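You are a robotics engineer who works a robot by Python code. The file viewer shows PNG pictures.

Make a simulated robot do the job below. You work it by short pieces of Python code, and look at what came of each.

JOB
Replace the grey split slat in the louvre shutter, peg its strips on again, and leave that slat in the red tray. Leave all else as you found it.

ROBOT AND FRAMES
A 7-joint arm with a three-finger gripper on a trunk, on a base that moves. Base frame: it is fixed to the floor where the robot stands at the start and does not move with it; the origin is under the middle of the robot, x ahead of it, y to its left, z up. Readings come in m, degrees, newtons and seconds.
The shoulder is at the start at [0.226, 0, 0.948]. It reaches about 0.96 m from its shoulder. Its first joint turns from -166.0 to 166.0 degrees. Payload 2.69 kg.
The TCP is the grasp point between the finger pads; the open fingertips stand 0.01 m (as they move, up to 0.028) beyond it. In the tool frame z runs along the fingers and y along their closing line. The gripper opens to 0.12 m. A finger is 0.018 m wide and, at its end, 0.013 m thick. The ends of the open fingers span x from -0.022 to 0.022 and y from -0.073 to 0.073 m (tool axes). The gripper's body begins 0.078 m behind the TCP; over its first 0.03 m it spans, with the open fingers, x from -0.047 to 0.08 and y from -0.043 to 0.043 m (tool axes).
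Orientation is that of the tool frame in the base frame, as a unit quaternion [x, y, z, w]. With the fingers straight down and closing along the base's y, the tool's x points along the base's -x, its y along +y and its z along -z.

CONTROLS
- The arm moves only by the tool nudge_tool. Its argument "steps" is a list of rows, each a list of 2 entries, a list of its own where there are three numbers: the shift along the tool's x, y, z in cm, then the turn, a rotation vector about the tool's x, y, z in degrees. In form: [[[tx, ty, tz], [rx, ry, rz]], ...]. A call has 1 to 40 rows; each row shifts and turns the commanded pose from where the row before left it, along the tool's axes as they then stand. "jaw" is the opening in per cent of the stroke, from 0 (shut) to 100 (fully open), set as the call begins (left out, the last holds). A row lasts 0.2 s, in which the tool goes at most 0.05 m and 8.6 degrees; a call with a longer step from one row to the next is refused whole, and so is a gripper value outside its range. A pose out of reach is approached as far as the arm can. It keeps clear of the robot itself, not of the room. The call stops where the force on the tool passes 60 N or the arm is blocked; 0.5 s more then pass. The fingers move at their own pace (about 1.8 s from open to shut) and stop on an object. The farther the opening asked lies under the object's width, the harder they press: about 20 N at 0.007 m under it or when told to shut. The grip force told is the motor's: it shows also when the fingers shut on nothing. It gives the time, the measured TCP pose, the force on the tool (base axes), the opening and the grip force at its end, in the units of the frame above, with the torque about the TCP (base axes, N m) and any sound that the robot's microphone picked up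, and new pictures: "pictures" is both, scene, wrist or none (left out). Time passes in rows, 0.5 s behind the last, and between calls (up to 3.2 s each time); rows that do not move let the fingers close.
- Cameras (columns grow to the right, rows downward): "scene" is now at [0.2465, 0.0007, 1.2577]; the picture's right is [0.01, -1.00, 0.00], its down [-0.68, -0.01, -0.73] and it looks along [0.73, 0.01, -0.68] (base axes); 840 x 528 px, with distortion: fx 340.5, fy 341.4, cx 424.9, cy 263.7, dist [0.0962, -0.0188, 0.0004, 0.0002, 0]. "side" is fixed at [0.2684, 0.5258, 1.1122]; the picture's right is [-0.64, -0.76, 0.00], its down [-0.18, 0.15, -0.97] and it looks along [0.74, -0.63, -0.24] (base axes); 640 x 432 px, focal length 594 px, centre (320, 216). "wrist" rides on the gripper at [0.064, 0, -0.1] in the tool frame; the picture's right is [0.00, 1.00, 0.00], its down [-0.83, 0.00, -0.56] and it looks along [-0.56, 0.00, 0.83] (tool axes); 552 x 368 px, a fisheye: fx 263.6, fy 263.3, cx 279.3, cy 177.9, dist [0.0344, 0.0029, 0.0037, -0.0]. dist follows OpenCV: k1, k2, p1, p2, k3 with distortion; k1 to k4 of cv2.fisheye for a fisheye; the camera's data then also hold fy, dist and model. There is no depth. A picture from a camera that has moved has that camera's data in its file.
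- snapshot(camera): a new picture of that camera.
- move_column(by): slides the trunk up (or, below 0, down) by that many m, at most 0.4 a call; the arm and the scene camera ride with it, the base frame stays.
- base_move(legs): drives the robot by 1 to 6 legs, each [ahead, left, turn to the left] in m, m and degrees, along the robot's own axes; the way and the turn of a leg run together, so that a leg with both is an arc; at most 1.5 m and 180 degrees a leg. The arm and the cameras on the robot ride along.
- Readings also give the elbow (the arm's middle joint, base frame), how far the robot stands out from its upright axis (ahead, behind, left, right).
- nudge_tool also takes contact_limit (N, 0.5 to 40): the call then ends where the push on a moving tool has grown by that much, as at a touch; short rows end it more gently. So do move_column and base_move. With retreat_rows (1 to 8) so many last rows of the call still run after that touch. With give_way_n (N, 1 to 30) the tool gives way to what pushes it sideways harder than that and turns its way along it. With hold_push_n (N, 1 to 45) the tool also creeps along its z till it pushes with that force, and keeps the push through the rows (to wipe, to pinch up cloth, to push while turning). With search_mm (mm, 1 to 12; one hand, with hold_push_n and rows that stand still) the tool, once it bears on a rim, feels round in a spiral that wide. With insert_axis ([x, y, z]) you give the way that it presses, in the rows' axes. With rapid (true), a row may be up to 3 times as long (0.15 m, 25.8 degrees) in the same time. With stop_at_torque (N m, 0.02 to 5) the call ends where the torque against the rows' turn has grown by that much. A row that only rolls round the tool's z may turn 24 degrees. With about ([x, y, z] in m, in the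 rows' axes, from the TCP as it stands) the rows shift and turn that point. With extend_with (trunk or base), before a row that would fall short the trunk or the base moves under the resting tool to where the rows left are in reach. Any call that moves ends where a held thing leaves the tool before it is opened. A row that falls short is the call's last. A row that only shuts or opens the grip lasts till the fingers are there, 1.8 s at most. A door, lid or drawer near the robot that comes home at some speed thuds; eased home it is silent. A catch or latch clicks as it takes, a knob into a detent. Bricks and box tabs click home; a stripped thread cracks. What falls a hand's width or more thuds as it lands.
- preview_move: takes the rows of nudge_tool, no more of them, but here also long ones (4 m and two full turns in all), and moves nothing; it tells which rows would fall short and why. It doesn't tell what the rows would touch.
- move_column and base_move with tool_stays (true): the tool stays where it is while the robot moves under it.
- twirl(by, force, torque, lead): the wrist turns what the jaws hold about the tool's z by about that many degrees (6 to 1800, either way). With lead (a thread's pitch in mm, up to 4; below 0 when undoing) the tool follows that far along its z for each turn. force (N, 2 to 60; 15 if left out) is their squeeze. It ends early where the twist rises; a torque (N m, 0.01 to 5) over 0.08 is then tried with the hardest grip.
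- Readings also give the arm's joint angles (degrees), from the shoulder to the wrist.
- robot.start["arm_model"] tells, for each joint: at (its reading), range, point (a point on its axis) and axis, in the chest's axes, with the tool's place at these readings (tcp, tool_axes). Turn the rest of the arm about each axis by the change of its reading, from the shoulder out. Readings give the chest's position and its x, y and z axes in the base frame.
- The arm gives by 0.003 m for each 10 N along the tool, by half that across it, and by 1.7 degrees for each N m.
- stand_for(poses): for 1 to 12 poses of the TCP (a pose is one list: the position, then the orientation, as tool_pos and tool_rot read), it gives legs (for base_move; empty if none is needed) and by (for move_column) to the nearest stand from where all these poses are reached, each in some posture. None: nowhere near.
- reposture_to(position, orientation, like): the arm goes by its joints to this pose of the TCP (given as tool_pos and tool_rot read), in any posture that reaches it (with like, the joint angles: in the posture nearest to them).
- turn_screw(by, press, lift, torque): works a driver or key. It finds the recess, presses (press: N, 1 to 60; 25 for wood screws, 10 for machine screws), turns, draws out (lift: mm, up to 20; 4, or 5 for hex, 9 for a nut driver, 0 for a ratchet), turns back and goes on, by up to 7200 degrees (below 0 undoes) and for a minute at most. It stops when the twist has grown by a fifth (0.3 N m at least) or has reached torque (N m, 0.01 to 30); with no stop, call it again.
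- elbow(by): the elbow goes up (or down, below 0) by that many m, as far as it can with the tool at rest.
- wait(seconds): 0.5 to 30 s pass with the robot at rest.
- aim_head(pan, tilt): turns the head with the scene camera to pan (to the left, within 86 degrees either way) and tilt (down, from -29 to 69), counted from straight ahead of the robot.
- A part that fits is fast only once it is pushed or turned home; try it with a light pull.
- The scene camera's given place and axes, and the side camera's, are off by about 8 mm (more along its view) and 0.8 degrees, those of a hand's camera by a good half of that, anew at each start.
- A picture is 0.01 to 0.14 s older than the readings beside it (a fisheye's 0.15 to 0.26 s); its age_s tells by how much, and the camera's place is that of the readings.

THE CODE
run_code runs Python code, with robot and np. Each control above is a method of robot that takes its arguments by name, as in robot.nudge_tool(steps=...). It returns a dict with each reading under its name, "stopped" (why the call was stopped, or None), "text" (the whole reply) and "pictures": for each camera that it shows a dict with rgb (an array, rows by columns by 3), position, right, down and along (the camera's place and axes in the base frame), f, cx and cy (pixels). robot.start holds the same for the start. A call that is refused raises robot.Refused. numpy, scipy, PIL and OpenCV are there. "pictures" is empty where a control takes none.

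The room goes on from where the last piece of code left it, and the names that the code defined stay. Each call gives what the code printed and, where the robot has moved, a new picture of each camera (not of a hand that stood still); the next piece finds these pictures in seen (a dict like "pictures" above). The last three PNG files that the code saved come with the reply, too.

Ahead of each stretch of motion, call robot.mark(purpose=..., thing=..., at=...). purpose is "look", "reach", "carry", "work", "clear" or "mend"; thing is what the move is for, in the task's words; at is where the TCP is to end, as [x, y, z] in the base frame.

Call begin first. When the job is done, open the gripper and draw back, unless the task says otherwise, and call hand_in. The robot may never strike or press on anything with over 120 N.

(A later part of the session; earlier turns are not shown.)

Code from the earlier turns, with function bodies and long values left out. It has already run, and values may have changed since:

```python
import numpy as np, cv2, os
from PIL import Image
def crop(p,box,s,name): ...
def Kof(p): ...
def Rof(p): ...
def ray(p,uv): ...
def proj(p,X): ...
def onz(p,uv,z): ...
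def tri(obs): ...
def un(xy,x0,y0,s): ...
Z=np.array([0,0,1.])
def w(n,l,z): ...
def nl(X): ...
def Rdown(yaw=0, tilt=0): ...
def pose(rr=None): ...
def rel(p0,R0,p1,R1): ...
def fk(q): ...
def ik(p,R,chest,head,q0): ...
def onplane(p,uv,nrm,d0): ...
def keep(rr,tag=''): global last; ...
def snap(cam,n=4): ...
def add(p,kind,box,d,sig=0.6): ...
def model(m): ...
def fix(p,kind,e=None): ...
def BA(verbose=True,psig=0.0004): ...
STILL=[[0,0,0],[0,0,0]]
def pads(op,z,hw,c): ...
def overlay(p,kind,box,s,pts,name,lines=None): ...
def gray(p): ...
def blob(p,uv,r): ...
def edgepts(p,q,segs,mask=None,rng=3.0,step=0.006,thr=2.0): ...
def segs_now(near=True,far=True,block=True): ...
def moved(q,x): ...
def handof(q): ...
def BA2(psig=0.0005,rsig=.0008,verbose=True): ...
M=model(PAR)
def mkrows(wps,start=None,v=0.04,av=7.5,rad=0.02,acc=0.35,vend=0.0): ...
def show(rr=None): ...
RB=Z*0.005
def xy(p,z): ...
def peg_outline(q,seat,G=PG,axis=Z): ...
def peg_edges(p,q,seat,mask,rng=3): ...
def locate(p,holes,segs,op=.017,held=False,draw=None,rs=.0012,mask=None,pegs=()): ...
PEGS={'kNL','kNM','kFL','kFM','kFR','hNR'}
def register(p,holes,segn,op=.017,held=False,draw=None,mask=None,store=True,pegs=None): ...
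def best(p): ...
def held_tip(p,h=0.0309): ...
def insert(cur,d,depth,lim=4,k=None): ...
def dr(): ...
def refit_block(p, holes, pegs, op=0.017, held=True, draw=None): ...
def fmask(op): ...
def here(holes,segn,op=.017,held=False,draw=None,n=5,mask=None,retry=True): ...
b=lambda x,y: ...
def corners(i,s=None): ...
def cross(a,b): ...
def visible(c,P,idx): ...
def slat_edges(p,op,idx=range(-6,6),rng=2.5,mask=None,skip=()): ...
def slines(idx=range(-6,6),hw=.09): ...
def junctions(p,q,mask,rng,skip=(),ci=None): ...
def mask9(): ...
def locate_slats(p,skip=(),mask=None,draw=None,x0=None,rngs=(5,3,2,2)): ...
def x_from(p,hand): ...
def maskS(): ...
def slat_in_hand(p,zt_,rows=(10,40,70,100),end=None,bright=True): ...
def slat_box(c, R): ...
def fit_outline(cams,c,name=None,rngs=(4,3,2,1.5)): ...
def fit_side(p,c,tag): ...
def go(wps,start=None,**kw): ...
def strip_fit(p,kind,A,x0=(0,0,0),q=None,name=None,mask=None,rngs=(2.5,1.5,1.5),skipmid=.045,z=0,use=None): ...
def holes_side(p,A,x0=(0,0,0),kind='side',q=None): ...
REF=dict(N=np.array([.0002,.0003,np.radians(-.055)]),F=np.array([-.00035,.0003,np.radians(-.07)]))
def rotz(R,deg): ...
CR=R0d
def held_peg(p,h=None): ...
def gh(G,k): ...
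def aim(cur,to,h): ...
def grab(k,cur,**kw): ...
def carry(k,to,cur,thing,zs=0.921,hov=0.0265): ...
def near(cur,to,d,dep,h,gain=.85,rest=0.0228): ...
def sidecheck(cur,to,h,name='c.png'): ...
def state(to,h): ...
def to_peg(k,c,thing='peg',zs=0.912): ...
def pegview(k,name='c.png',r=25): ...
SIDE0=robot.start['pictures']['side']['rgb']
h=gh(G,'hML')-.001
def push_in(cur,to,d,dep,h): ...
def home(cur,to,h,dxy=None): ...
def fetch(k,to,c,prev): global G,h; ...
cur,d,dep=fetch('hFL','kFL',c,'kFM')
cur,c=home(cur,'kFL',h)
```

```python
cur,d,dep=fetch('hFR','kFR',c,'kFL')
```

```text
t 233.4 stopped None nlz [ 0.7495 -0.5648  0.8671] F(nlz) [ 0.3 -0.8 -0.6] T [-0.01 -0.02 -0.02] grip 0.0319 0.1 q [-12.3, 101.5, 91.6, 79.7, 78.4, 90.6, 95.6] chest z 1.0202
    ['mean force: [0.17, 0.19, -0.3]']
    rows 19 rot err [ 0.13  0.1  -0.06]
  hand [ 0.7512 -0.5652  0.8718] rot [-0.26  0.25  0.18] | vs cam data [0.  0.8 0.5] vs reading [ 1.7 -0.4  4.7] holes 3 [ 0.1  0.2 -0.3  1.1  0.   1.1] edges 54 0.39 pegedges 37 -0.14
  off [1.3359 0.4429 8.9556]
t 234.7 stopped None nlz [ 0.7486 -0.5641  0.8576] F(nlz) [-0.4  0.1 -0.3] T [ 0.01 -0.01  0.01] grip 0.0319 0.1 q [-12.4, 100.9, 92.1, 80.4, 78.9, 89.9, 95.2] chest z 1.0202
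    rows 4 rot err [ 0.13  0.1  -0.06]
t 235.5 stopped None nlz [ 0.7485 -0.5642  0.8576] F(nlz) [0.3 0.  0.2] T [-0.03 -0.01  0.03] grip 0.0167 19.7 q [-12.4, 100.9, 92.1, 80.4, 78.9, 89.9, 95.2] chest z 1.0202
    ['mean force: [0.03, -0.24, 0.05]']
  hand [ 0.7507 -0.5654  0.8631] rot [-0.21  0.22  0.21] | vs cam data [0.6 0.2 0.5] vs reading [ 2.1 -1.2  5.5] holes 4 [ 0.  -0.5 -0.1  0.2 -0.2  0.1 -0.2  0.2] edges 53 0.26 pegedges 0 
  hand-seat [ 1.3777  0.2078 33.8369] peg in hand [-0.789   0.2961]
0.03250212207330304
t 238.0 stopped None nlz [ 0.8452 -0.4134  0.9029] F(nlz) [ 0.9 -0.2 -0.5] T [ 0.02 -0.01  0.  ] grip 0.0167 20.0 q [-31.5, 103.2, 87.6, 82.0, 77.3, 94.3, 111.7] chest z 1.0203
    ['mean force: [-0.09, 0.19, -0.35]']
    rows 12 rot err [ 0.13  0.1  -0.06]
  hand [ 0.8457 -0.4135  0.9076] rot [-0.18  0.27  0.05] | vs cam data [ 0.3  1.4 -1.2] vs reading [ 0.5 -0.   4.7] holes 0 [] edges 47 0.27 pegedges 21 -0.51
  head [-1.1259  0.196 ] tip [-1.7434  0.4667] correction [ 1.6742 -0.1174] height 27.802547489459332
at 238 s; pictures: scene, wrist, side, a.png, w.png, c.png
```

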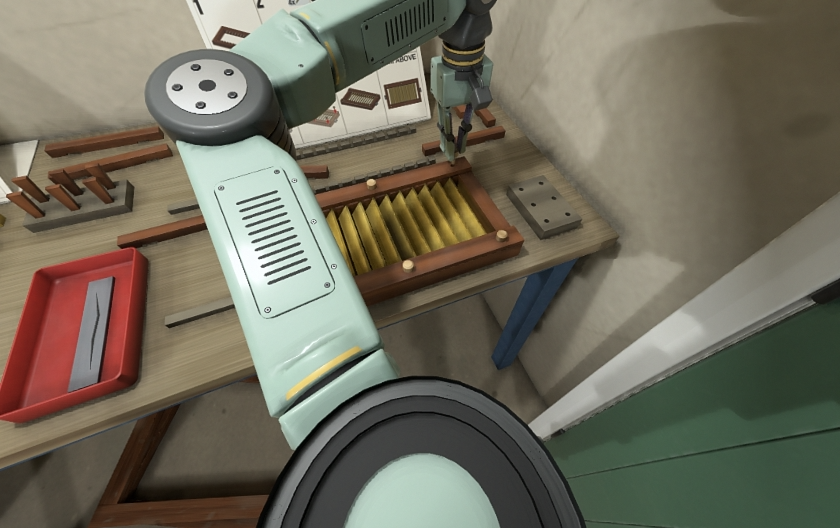

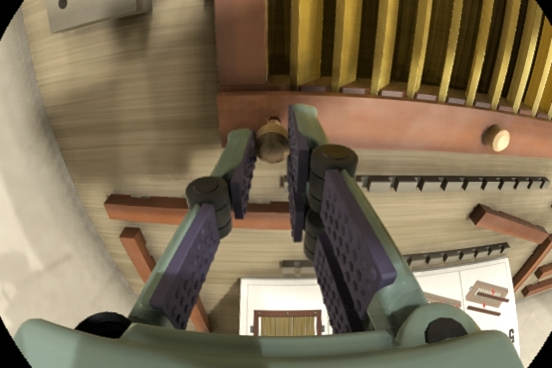

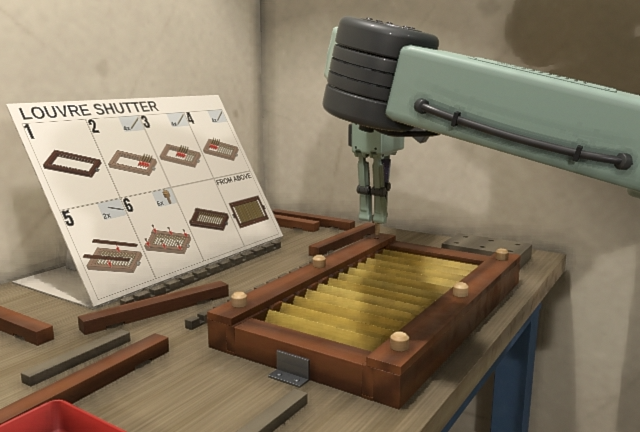

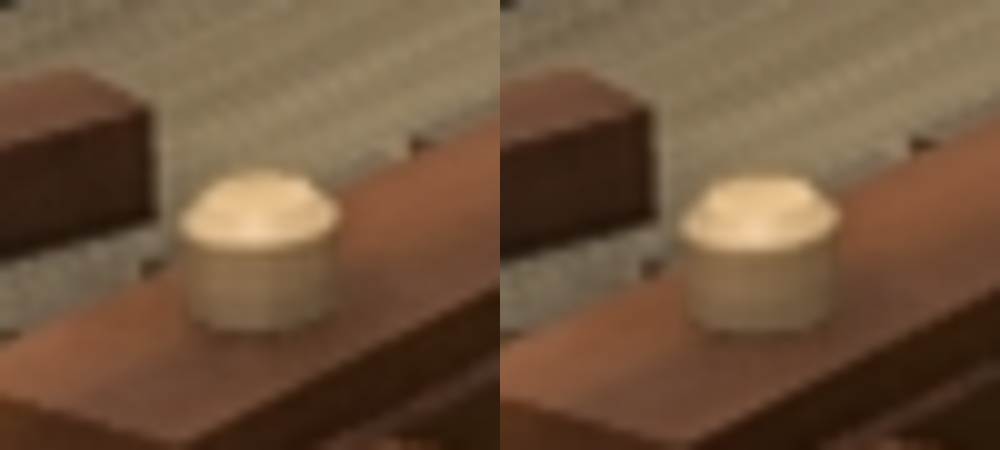

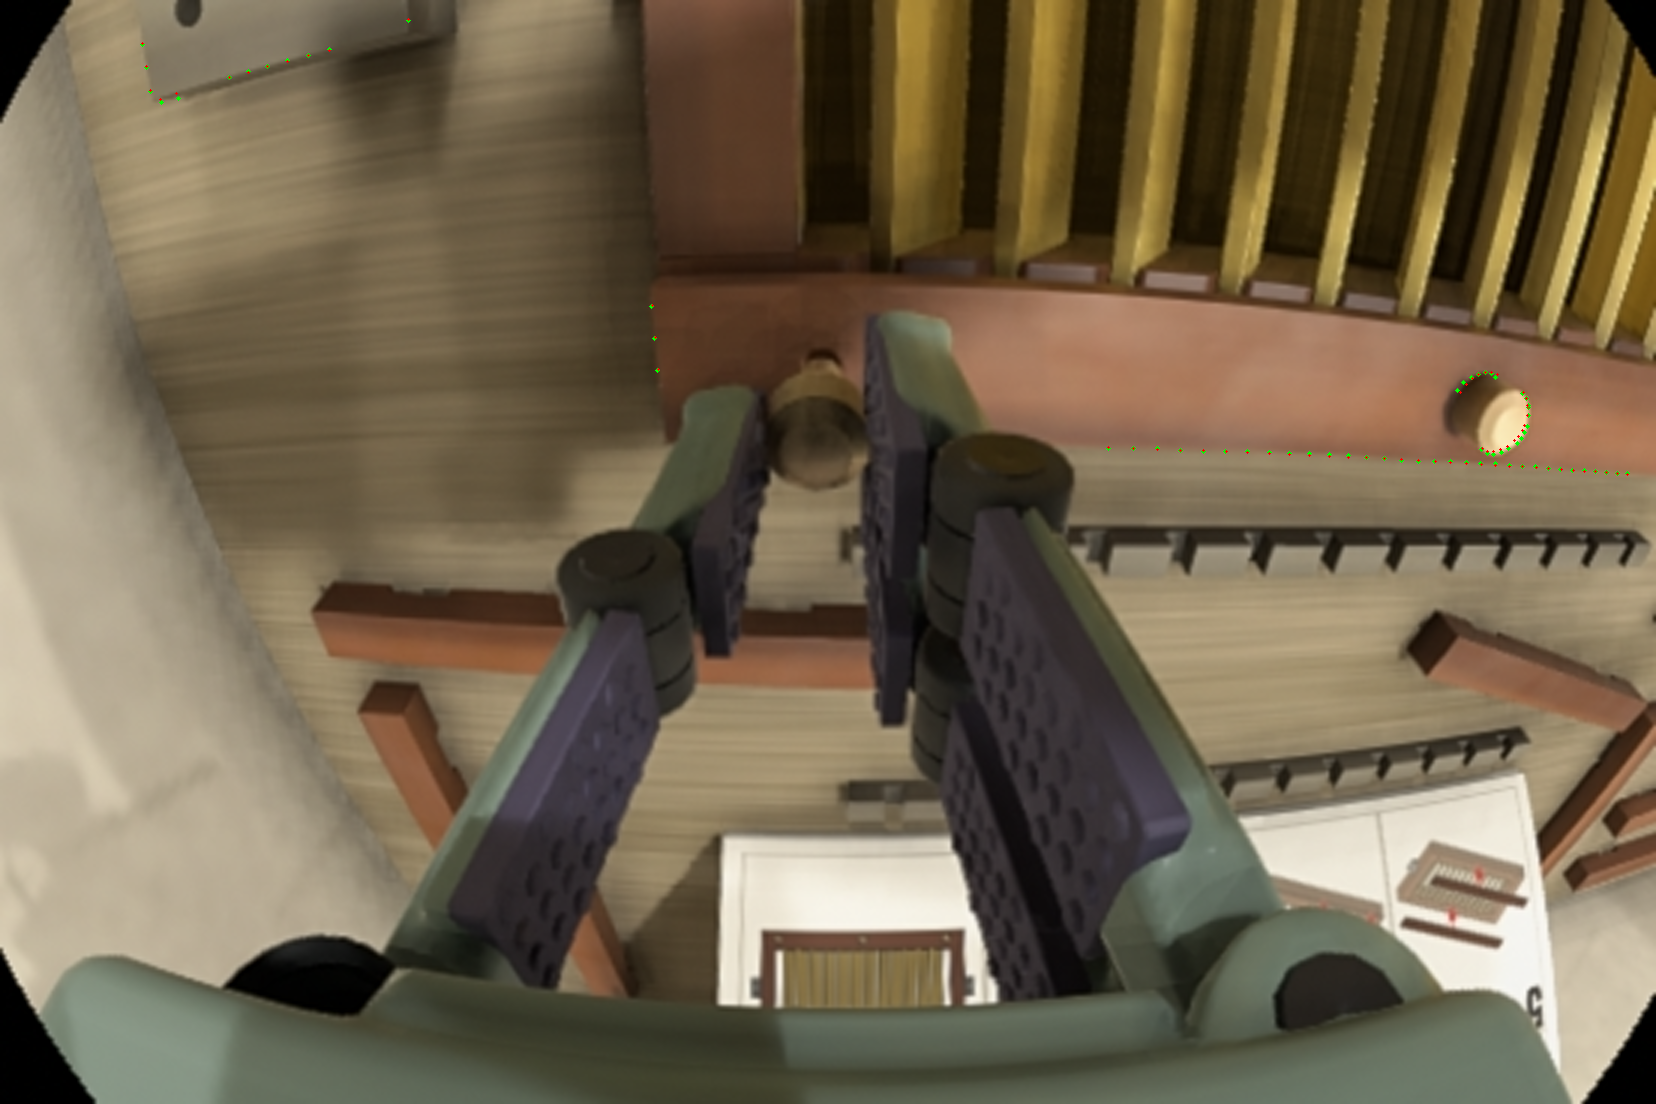

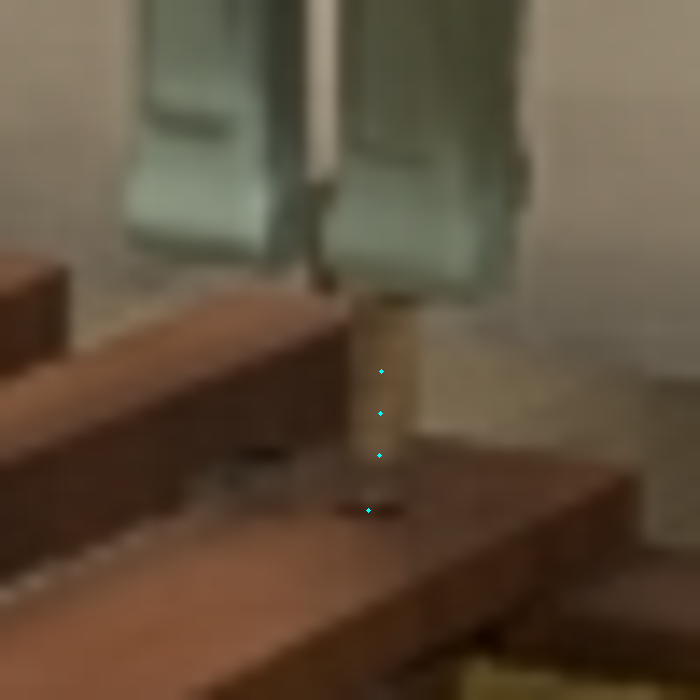

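```python
cur=push_in(cur,'kFR',w(.0012,0,0),dep,h); sidecheck(cur,'kFR',h)
```

```text
t 240.1 stopped stopped in row 8: the force on the tool changed by as much as was asked; the commanded pose now lies on the row's line, as far along as the tool got nlz [ 0.8456 -0.4123  0.8816] F(nlz) [-0.8  1.2 -1.4] T [0.02 0.02 0.  ] grip 0.0167 20.4 q [-31.7, 101.7, 88.8, 82.9, 78.7, 92.5, 111.3] chest z 1.0201
    ["stopped in row 8: the force on the tool changed by as much as was asked; the commanded pose now lies on the row's line, as far along as the tool got"]
    rows 8 rot err [-0.15 -0.21 -0.18]
  hand [ 0.8474 -0.4138  0.8861] rot [-0.25 -0.02  0.16] | vs cam data [ 1.5  0.7 -1.3] vs reading [ 1.8 -1.5  4.5] holes 0 [] edges 42 0.4 pegedges 30 -0.7
  hand-seat [ 1.5774 -0.6177  6.3064] peg in hand [-1.1443  0.0961]
at 240 s; pictures: scene, wrist, side, c.png
```

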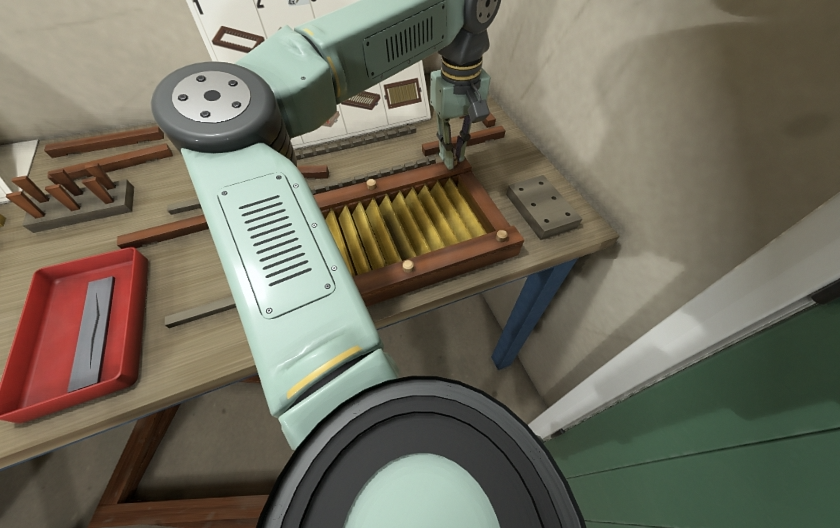

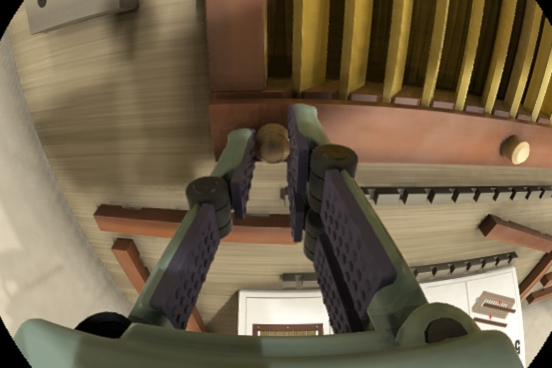

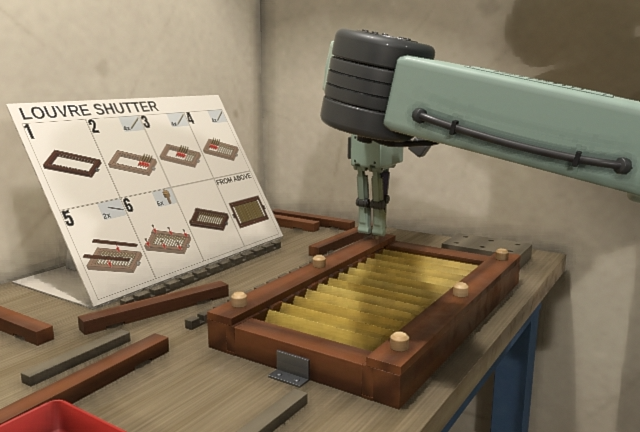

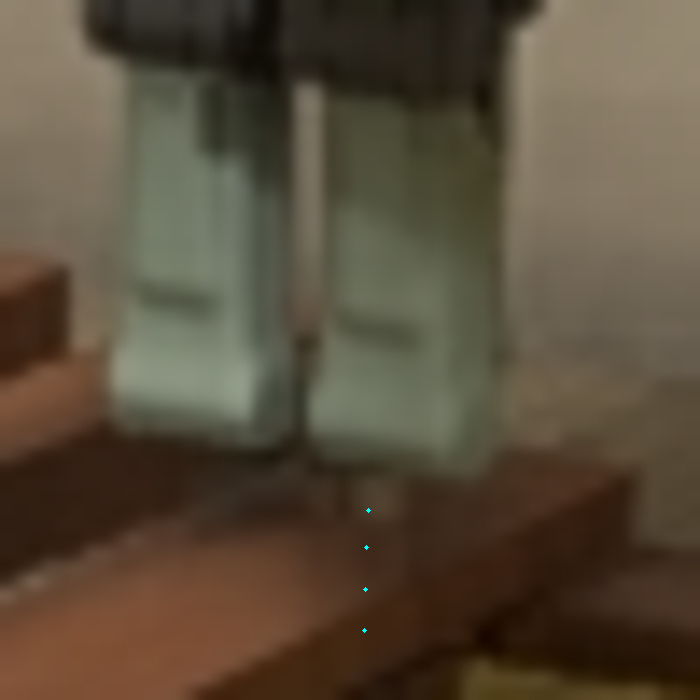

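```python
cur,c=home(cur,'kFR',h)
```

```text
t 242.0 stopped None nlz [ 0.8448 -0.4139  0.8762] F(nlz) [ 0.5  1.  13.1] T [0.03 0.01 0.  ] grip 0.0167 19.9 q [-31.6, 101.1, 89.3, 82.9, 79.1, 92.0, 111.3] chest z 1.0209
    ['heard: snap']
    rows 9 rot err [-0.13 -0.1  -0.06]
  hand [ 0.8476 -0.4137  0.8798] rot [-0.3   0.14  0.2 ] | vs cam data [ 1.3  1.2 -0.7] vs reading [2.8 0.2 3.6] holes 0 [] edges 39 0.46 pegedges 29 -0.75
  hand-seat [ 1.7157 -0.4892  0.005 ] peg in hand [-0.8686  0.0694]
t 243.5 stopped None nlz [ 0.8449 -0.4139  0.8761] F(nlz) [-1.2 -0.4 -0.5] T [-0.02 -0.   -0.04] grip 0.0167 19.7 q [-31.6, 101.2, 89.3, 82.8, 79.0, 92.2, 111.4] chest z 1.0221
    ['mean force: [0.05, 0.22, -0.37]']
    rows 7 rot err [ 0.02  0.11 -0.06]
  hand [ 0.8477 -0.4136  0.8798] rot [-0.27  0.3   0.14] | vs cam data [ 0.6  0.1 -1.1] vs reading [2.8 0.4 3.7] holes 0 [] edges 39 0.38 pegedges 31 -0.74
  hand-seat [ 1.8119 -0.3687  0.0005] peg in hand [-0.866   0.0946]
at 244 s; pictures: scene, wrist, side
```

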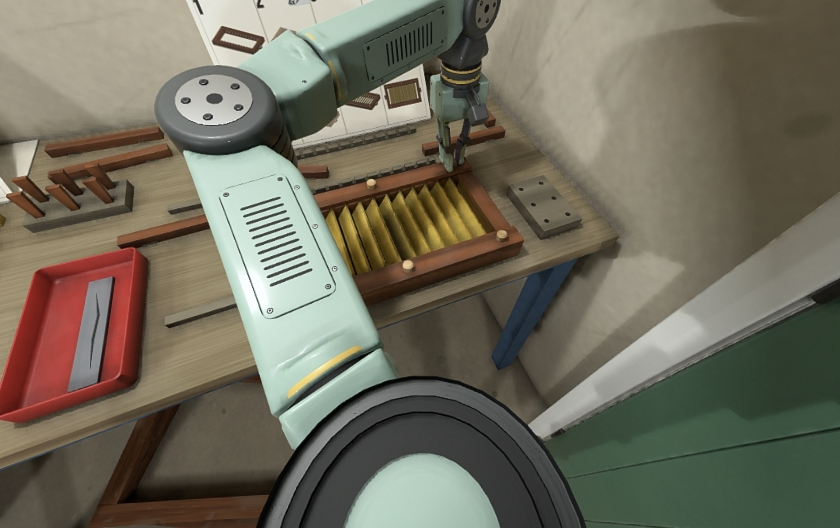

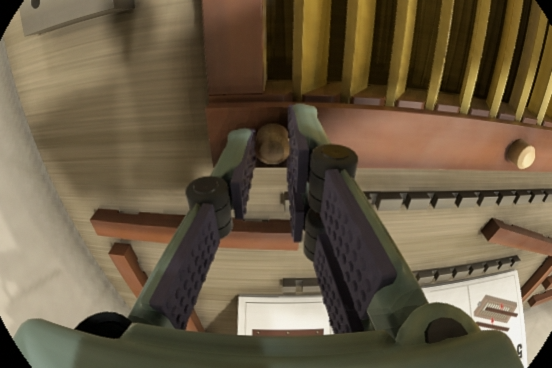

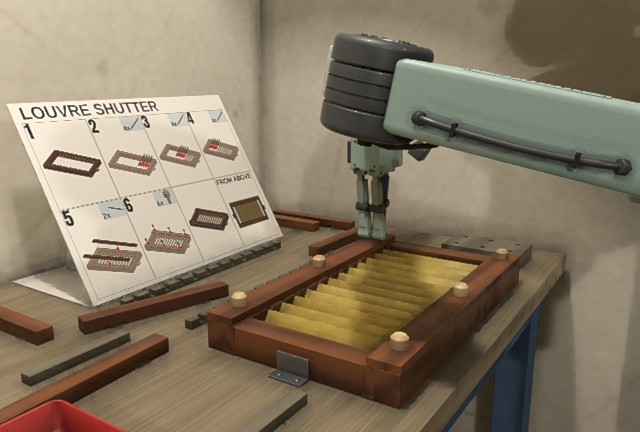

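```python
c1=c+Z*.0018
go([(c1,CR)],start=(c,CR),v=.005,tag='pull check',post=2); c=c1
cur=state('kFR',h)
```

```text
t 244.4 stopped None nlz [ 0.8449 -0.4139  0.8761] F(nlz) [-0.7 -0.9 -4.9] T [-0.06  0.03 -0.02] grip 0.0167 20.4 q [-31.7, 101.2, 89.2, 82.9, 78.9, 92.2, 111.4] chest z 1.022
    ['mean force: [-0.29, -0.65, -3.81]']
    rows 4 rot err [ 0.02  0.11 -0.06]
  hand [ 0.8477 -0.4135  0.8798] rot [-0.29  0.36  0.12] | vs cam data [ 0.6  0.1 -1.2] vs reading [2.8 0.4 3.7] holes 0 [] edges 39 0.34 pegedges 29 -0.77
  hand-seat [ 1.8182 -0.3571 -0.0163] peg in hand [-0.8816  0.0994]
at 244 s; pictures: scene, wrist, side
```

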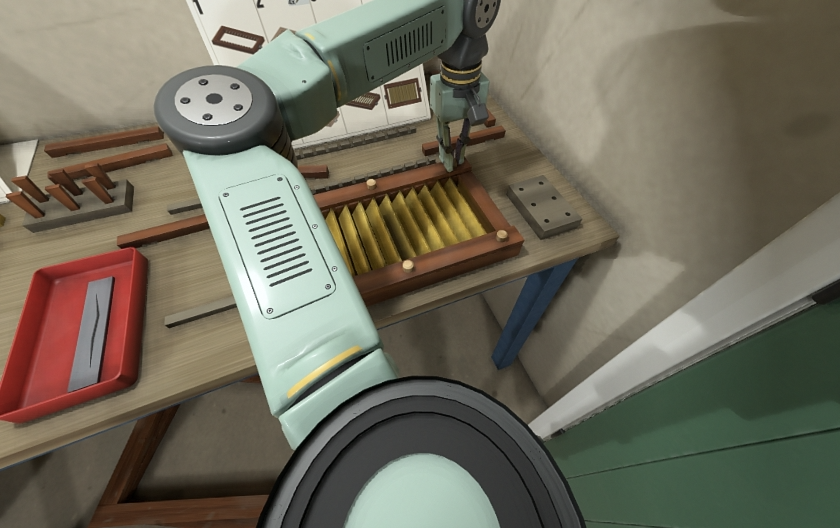

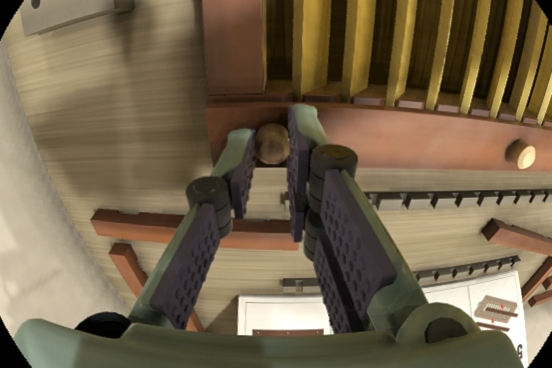

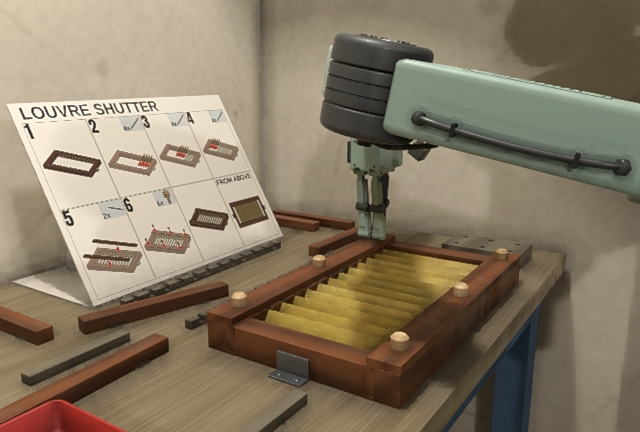

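```python
PEGS.add('kFR')
end=xy(c+w(-.14,-.01,0),1.01)
wps=[(xy(c,0.94),CR),(end,CR)]
rows=mkrows([(a-RB,R) for a,R in wps],start=(c-RB,CR),rad=0.04,v=[.025,.04])
pv=robot.preview_move(steps=rows); print(pv['text'])
```

```text
every row is in reach
at 244 s; pictures: scene, wrist, side
```

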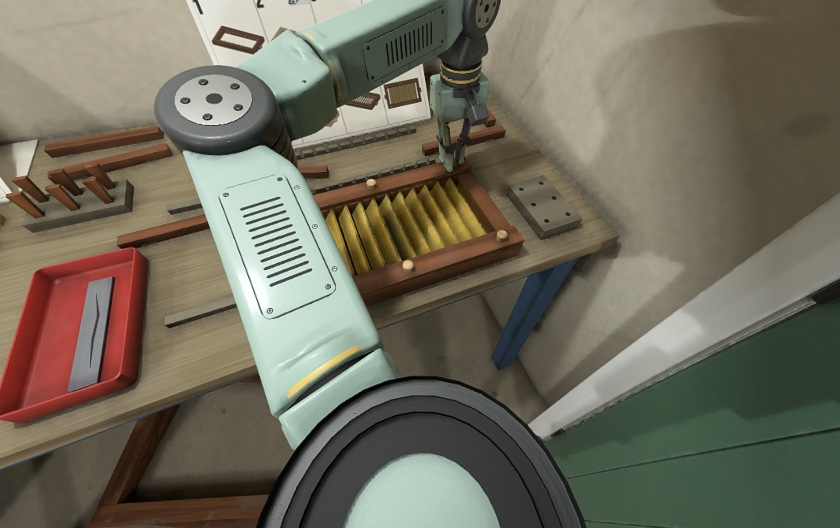

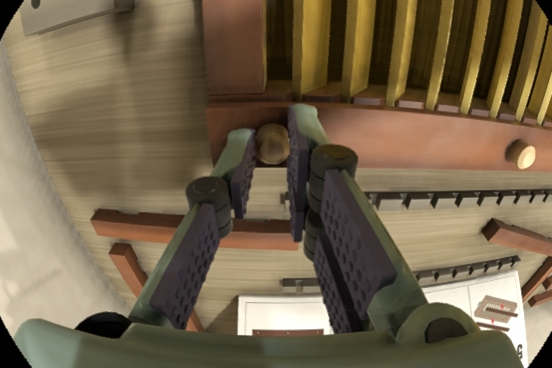

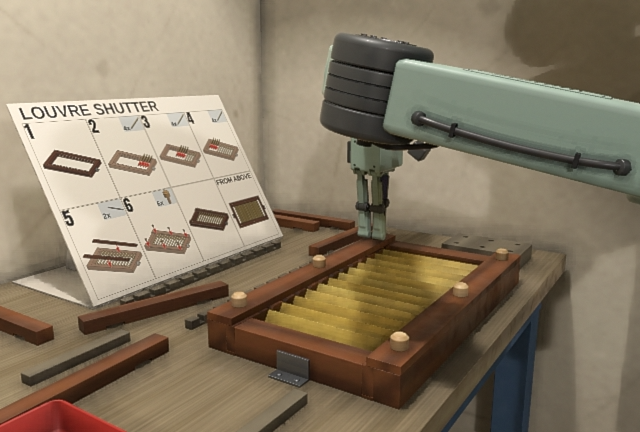

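```python
end=w(0.70,-0.37,1.01)
robot.mark(purpose='clear',thing='peg',at=list(end-RB))
keep(robot.nudge_tool(steps=[STILL],jaw=27),'open')
go([(xy(c,0.945),CR),(end,CR)],start=(c,CR),rad=0.04,v=[.025,.04],jaw=100,tag='draw back',post=2)
s=snap('side',8); sc=snap('scene',6); wr=snap('wrist',5)
ims=[]
for k in ['kNL','kNM','kNR','kFL','kFM','kFR']:
    u=proj(fix(s,'side'),M[k]);b=(int(u[0])-16,int(u[1])-22,int(u[0])+16,int(u[1])+10)
    ims.append(np.vstack([np.array(Image.fromarray(x).crop(b).resize((256,256),Image.BICUBIC)) for x in (SIDE0,s['rgb'])]))
Image.fromarray(np.hstack(ims)).save('a.png')
Image.fromarray(np.vstack([np.array(Image.fromarray(x).crop((190,215,570,415)).resize((1140,600),Image.BICUBIC)) for x in (SIDE0,s['rgb'])])).save('b.png')
crop(wr,(0,0,552,368),3,'w.png')
for A in 'NF': print(A,(strip_fit(s,'side',A,REF[A])-REF[A])*[1000,1000,57.3])
```

```text
t 247.9 stopped None nlz [ 0.7002 -0.3687  1.0064] F(nlz) [0.3 0.4 0. ] T [0.02 0.03 0.05] grip 0.1197 0.0 q [-44.7, 112.1, 71.9, 107.0, 63.2, 99.9, 94.8] chest z 1.0221
    ['mean force: [0.09, 0.15, 0.46]']
    rows 11 rot err [ 0.47  0.04 -0.06]
N side n,l mm [ 0.41 -0.87] yaw 0.065 [(28, 0.08), (38, -0.08), (36, -0.23), (35, 0.08), (14, 0.14), (11, 0.13)]
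N [ 0.2139 -1.1711  0.1196]
F side n,l mm [-0.56  0.4 ] yaw 0.033 [(23, -0.82), (15, -0.22), (38, 0.04), (38, 0.02), (15, -0.02), (14, 0.15)]
F [-0.2088  0.0985  0.1033]
at 248 s; pictures: scene, wrist, side, a.png, b.png, w.png
```

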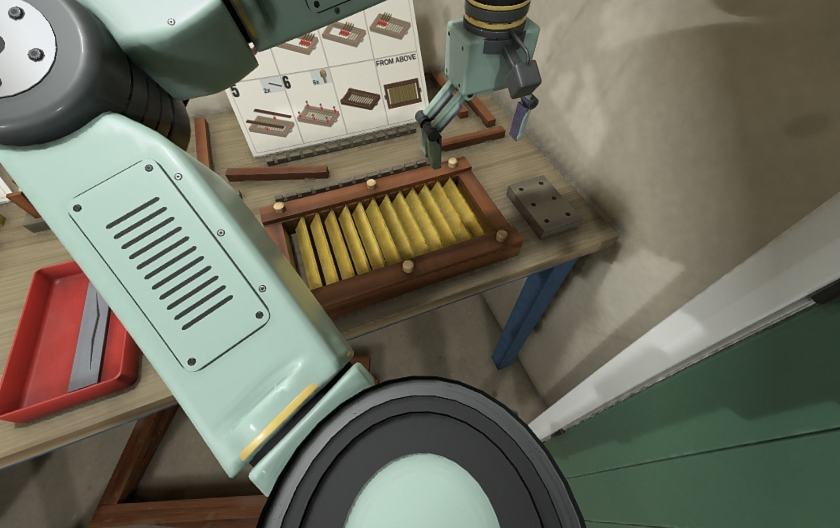

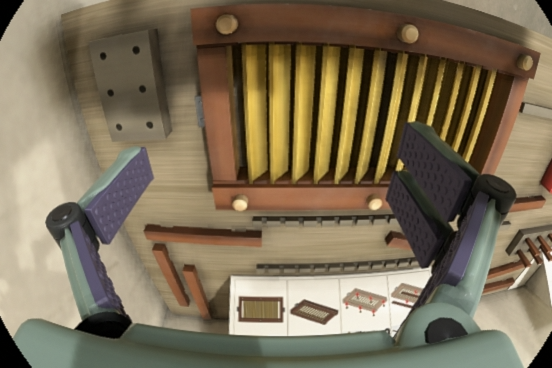

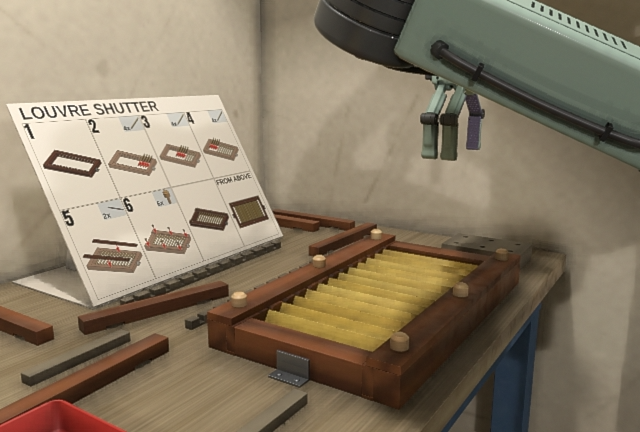

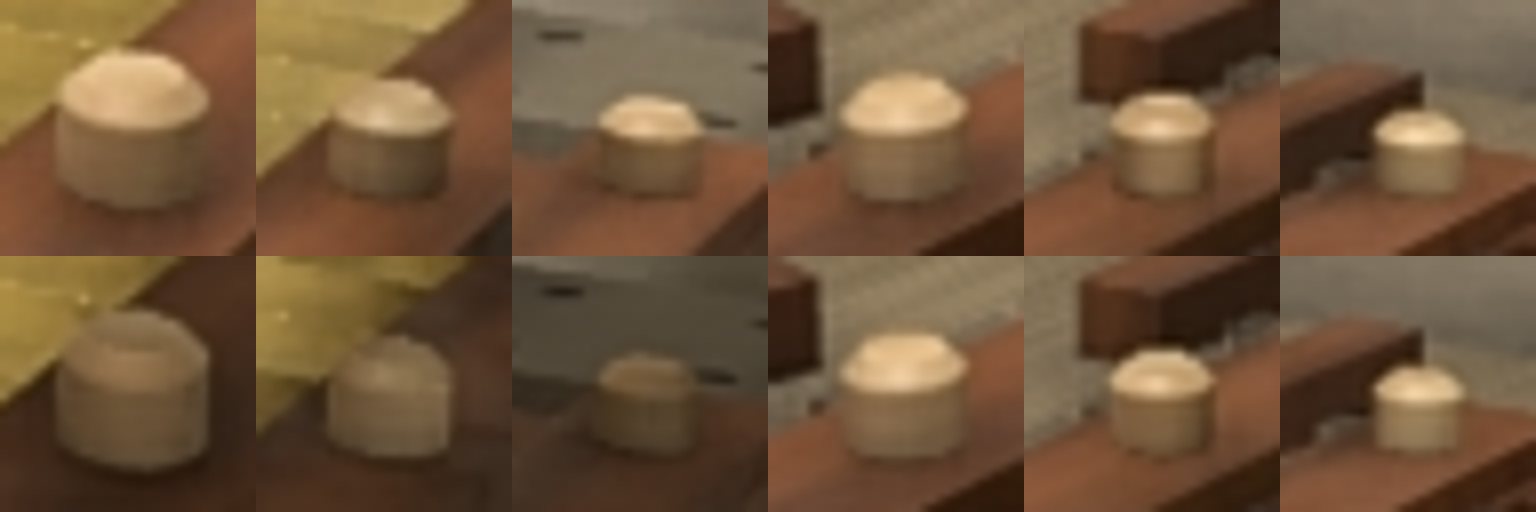

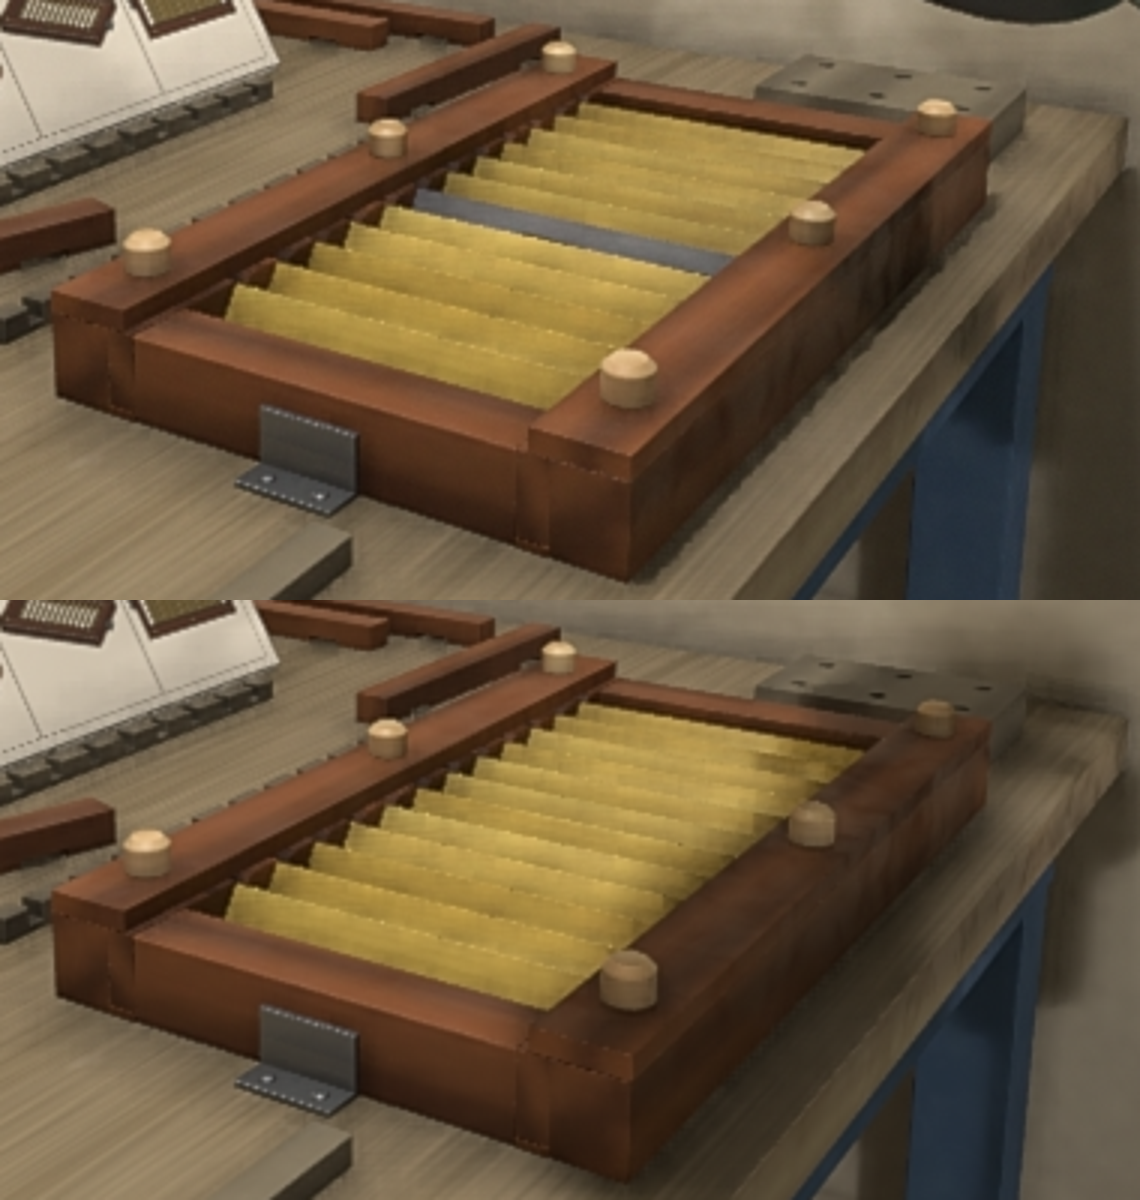

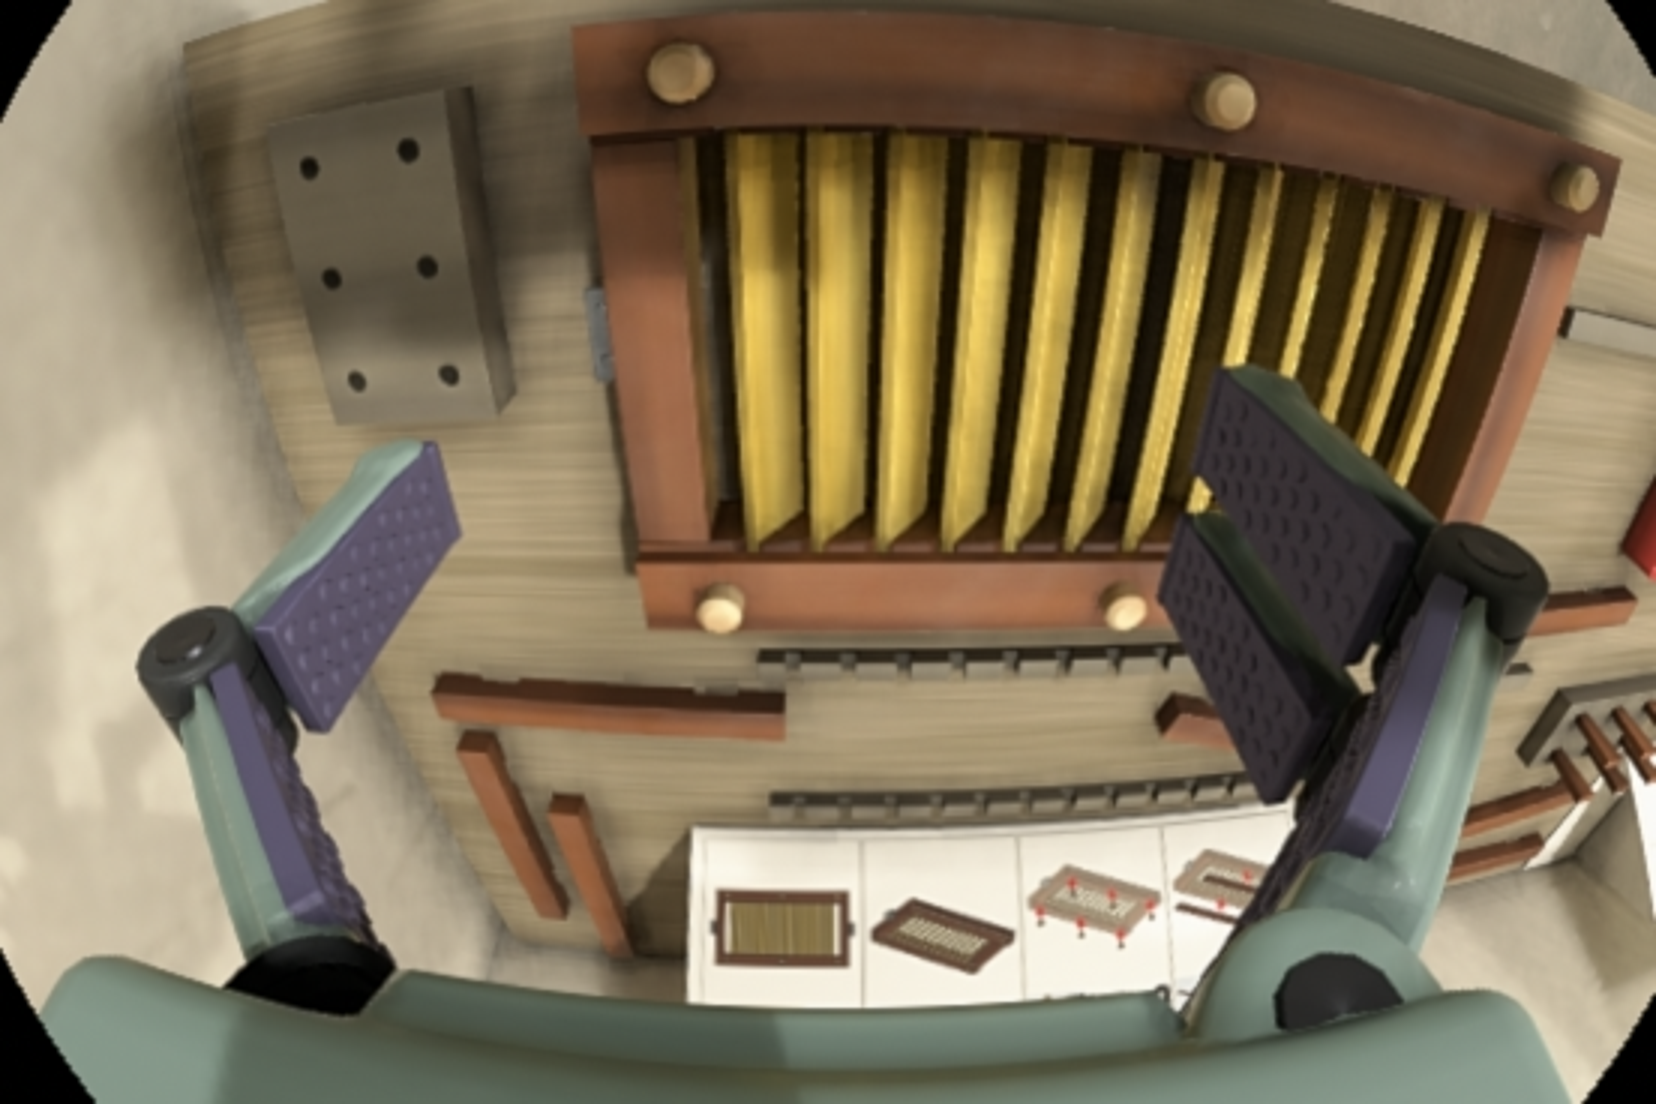

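Request:
hand_in()

```text
Handed in.
```

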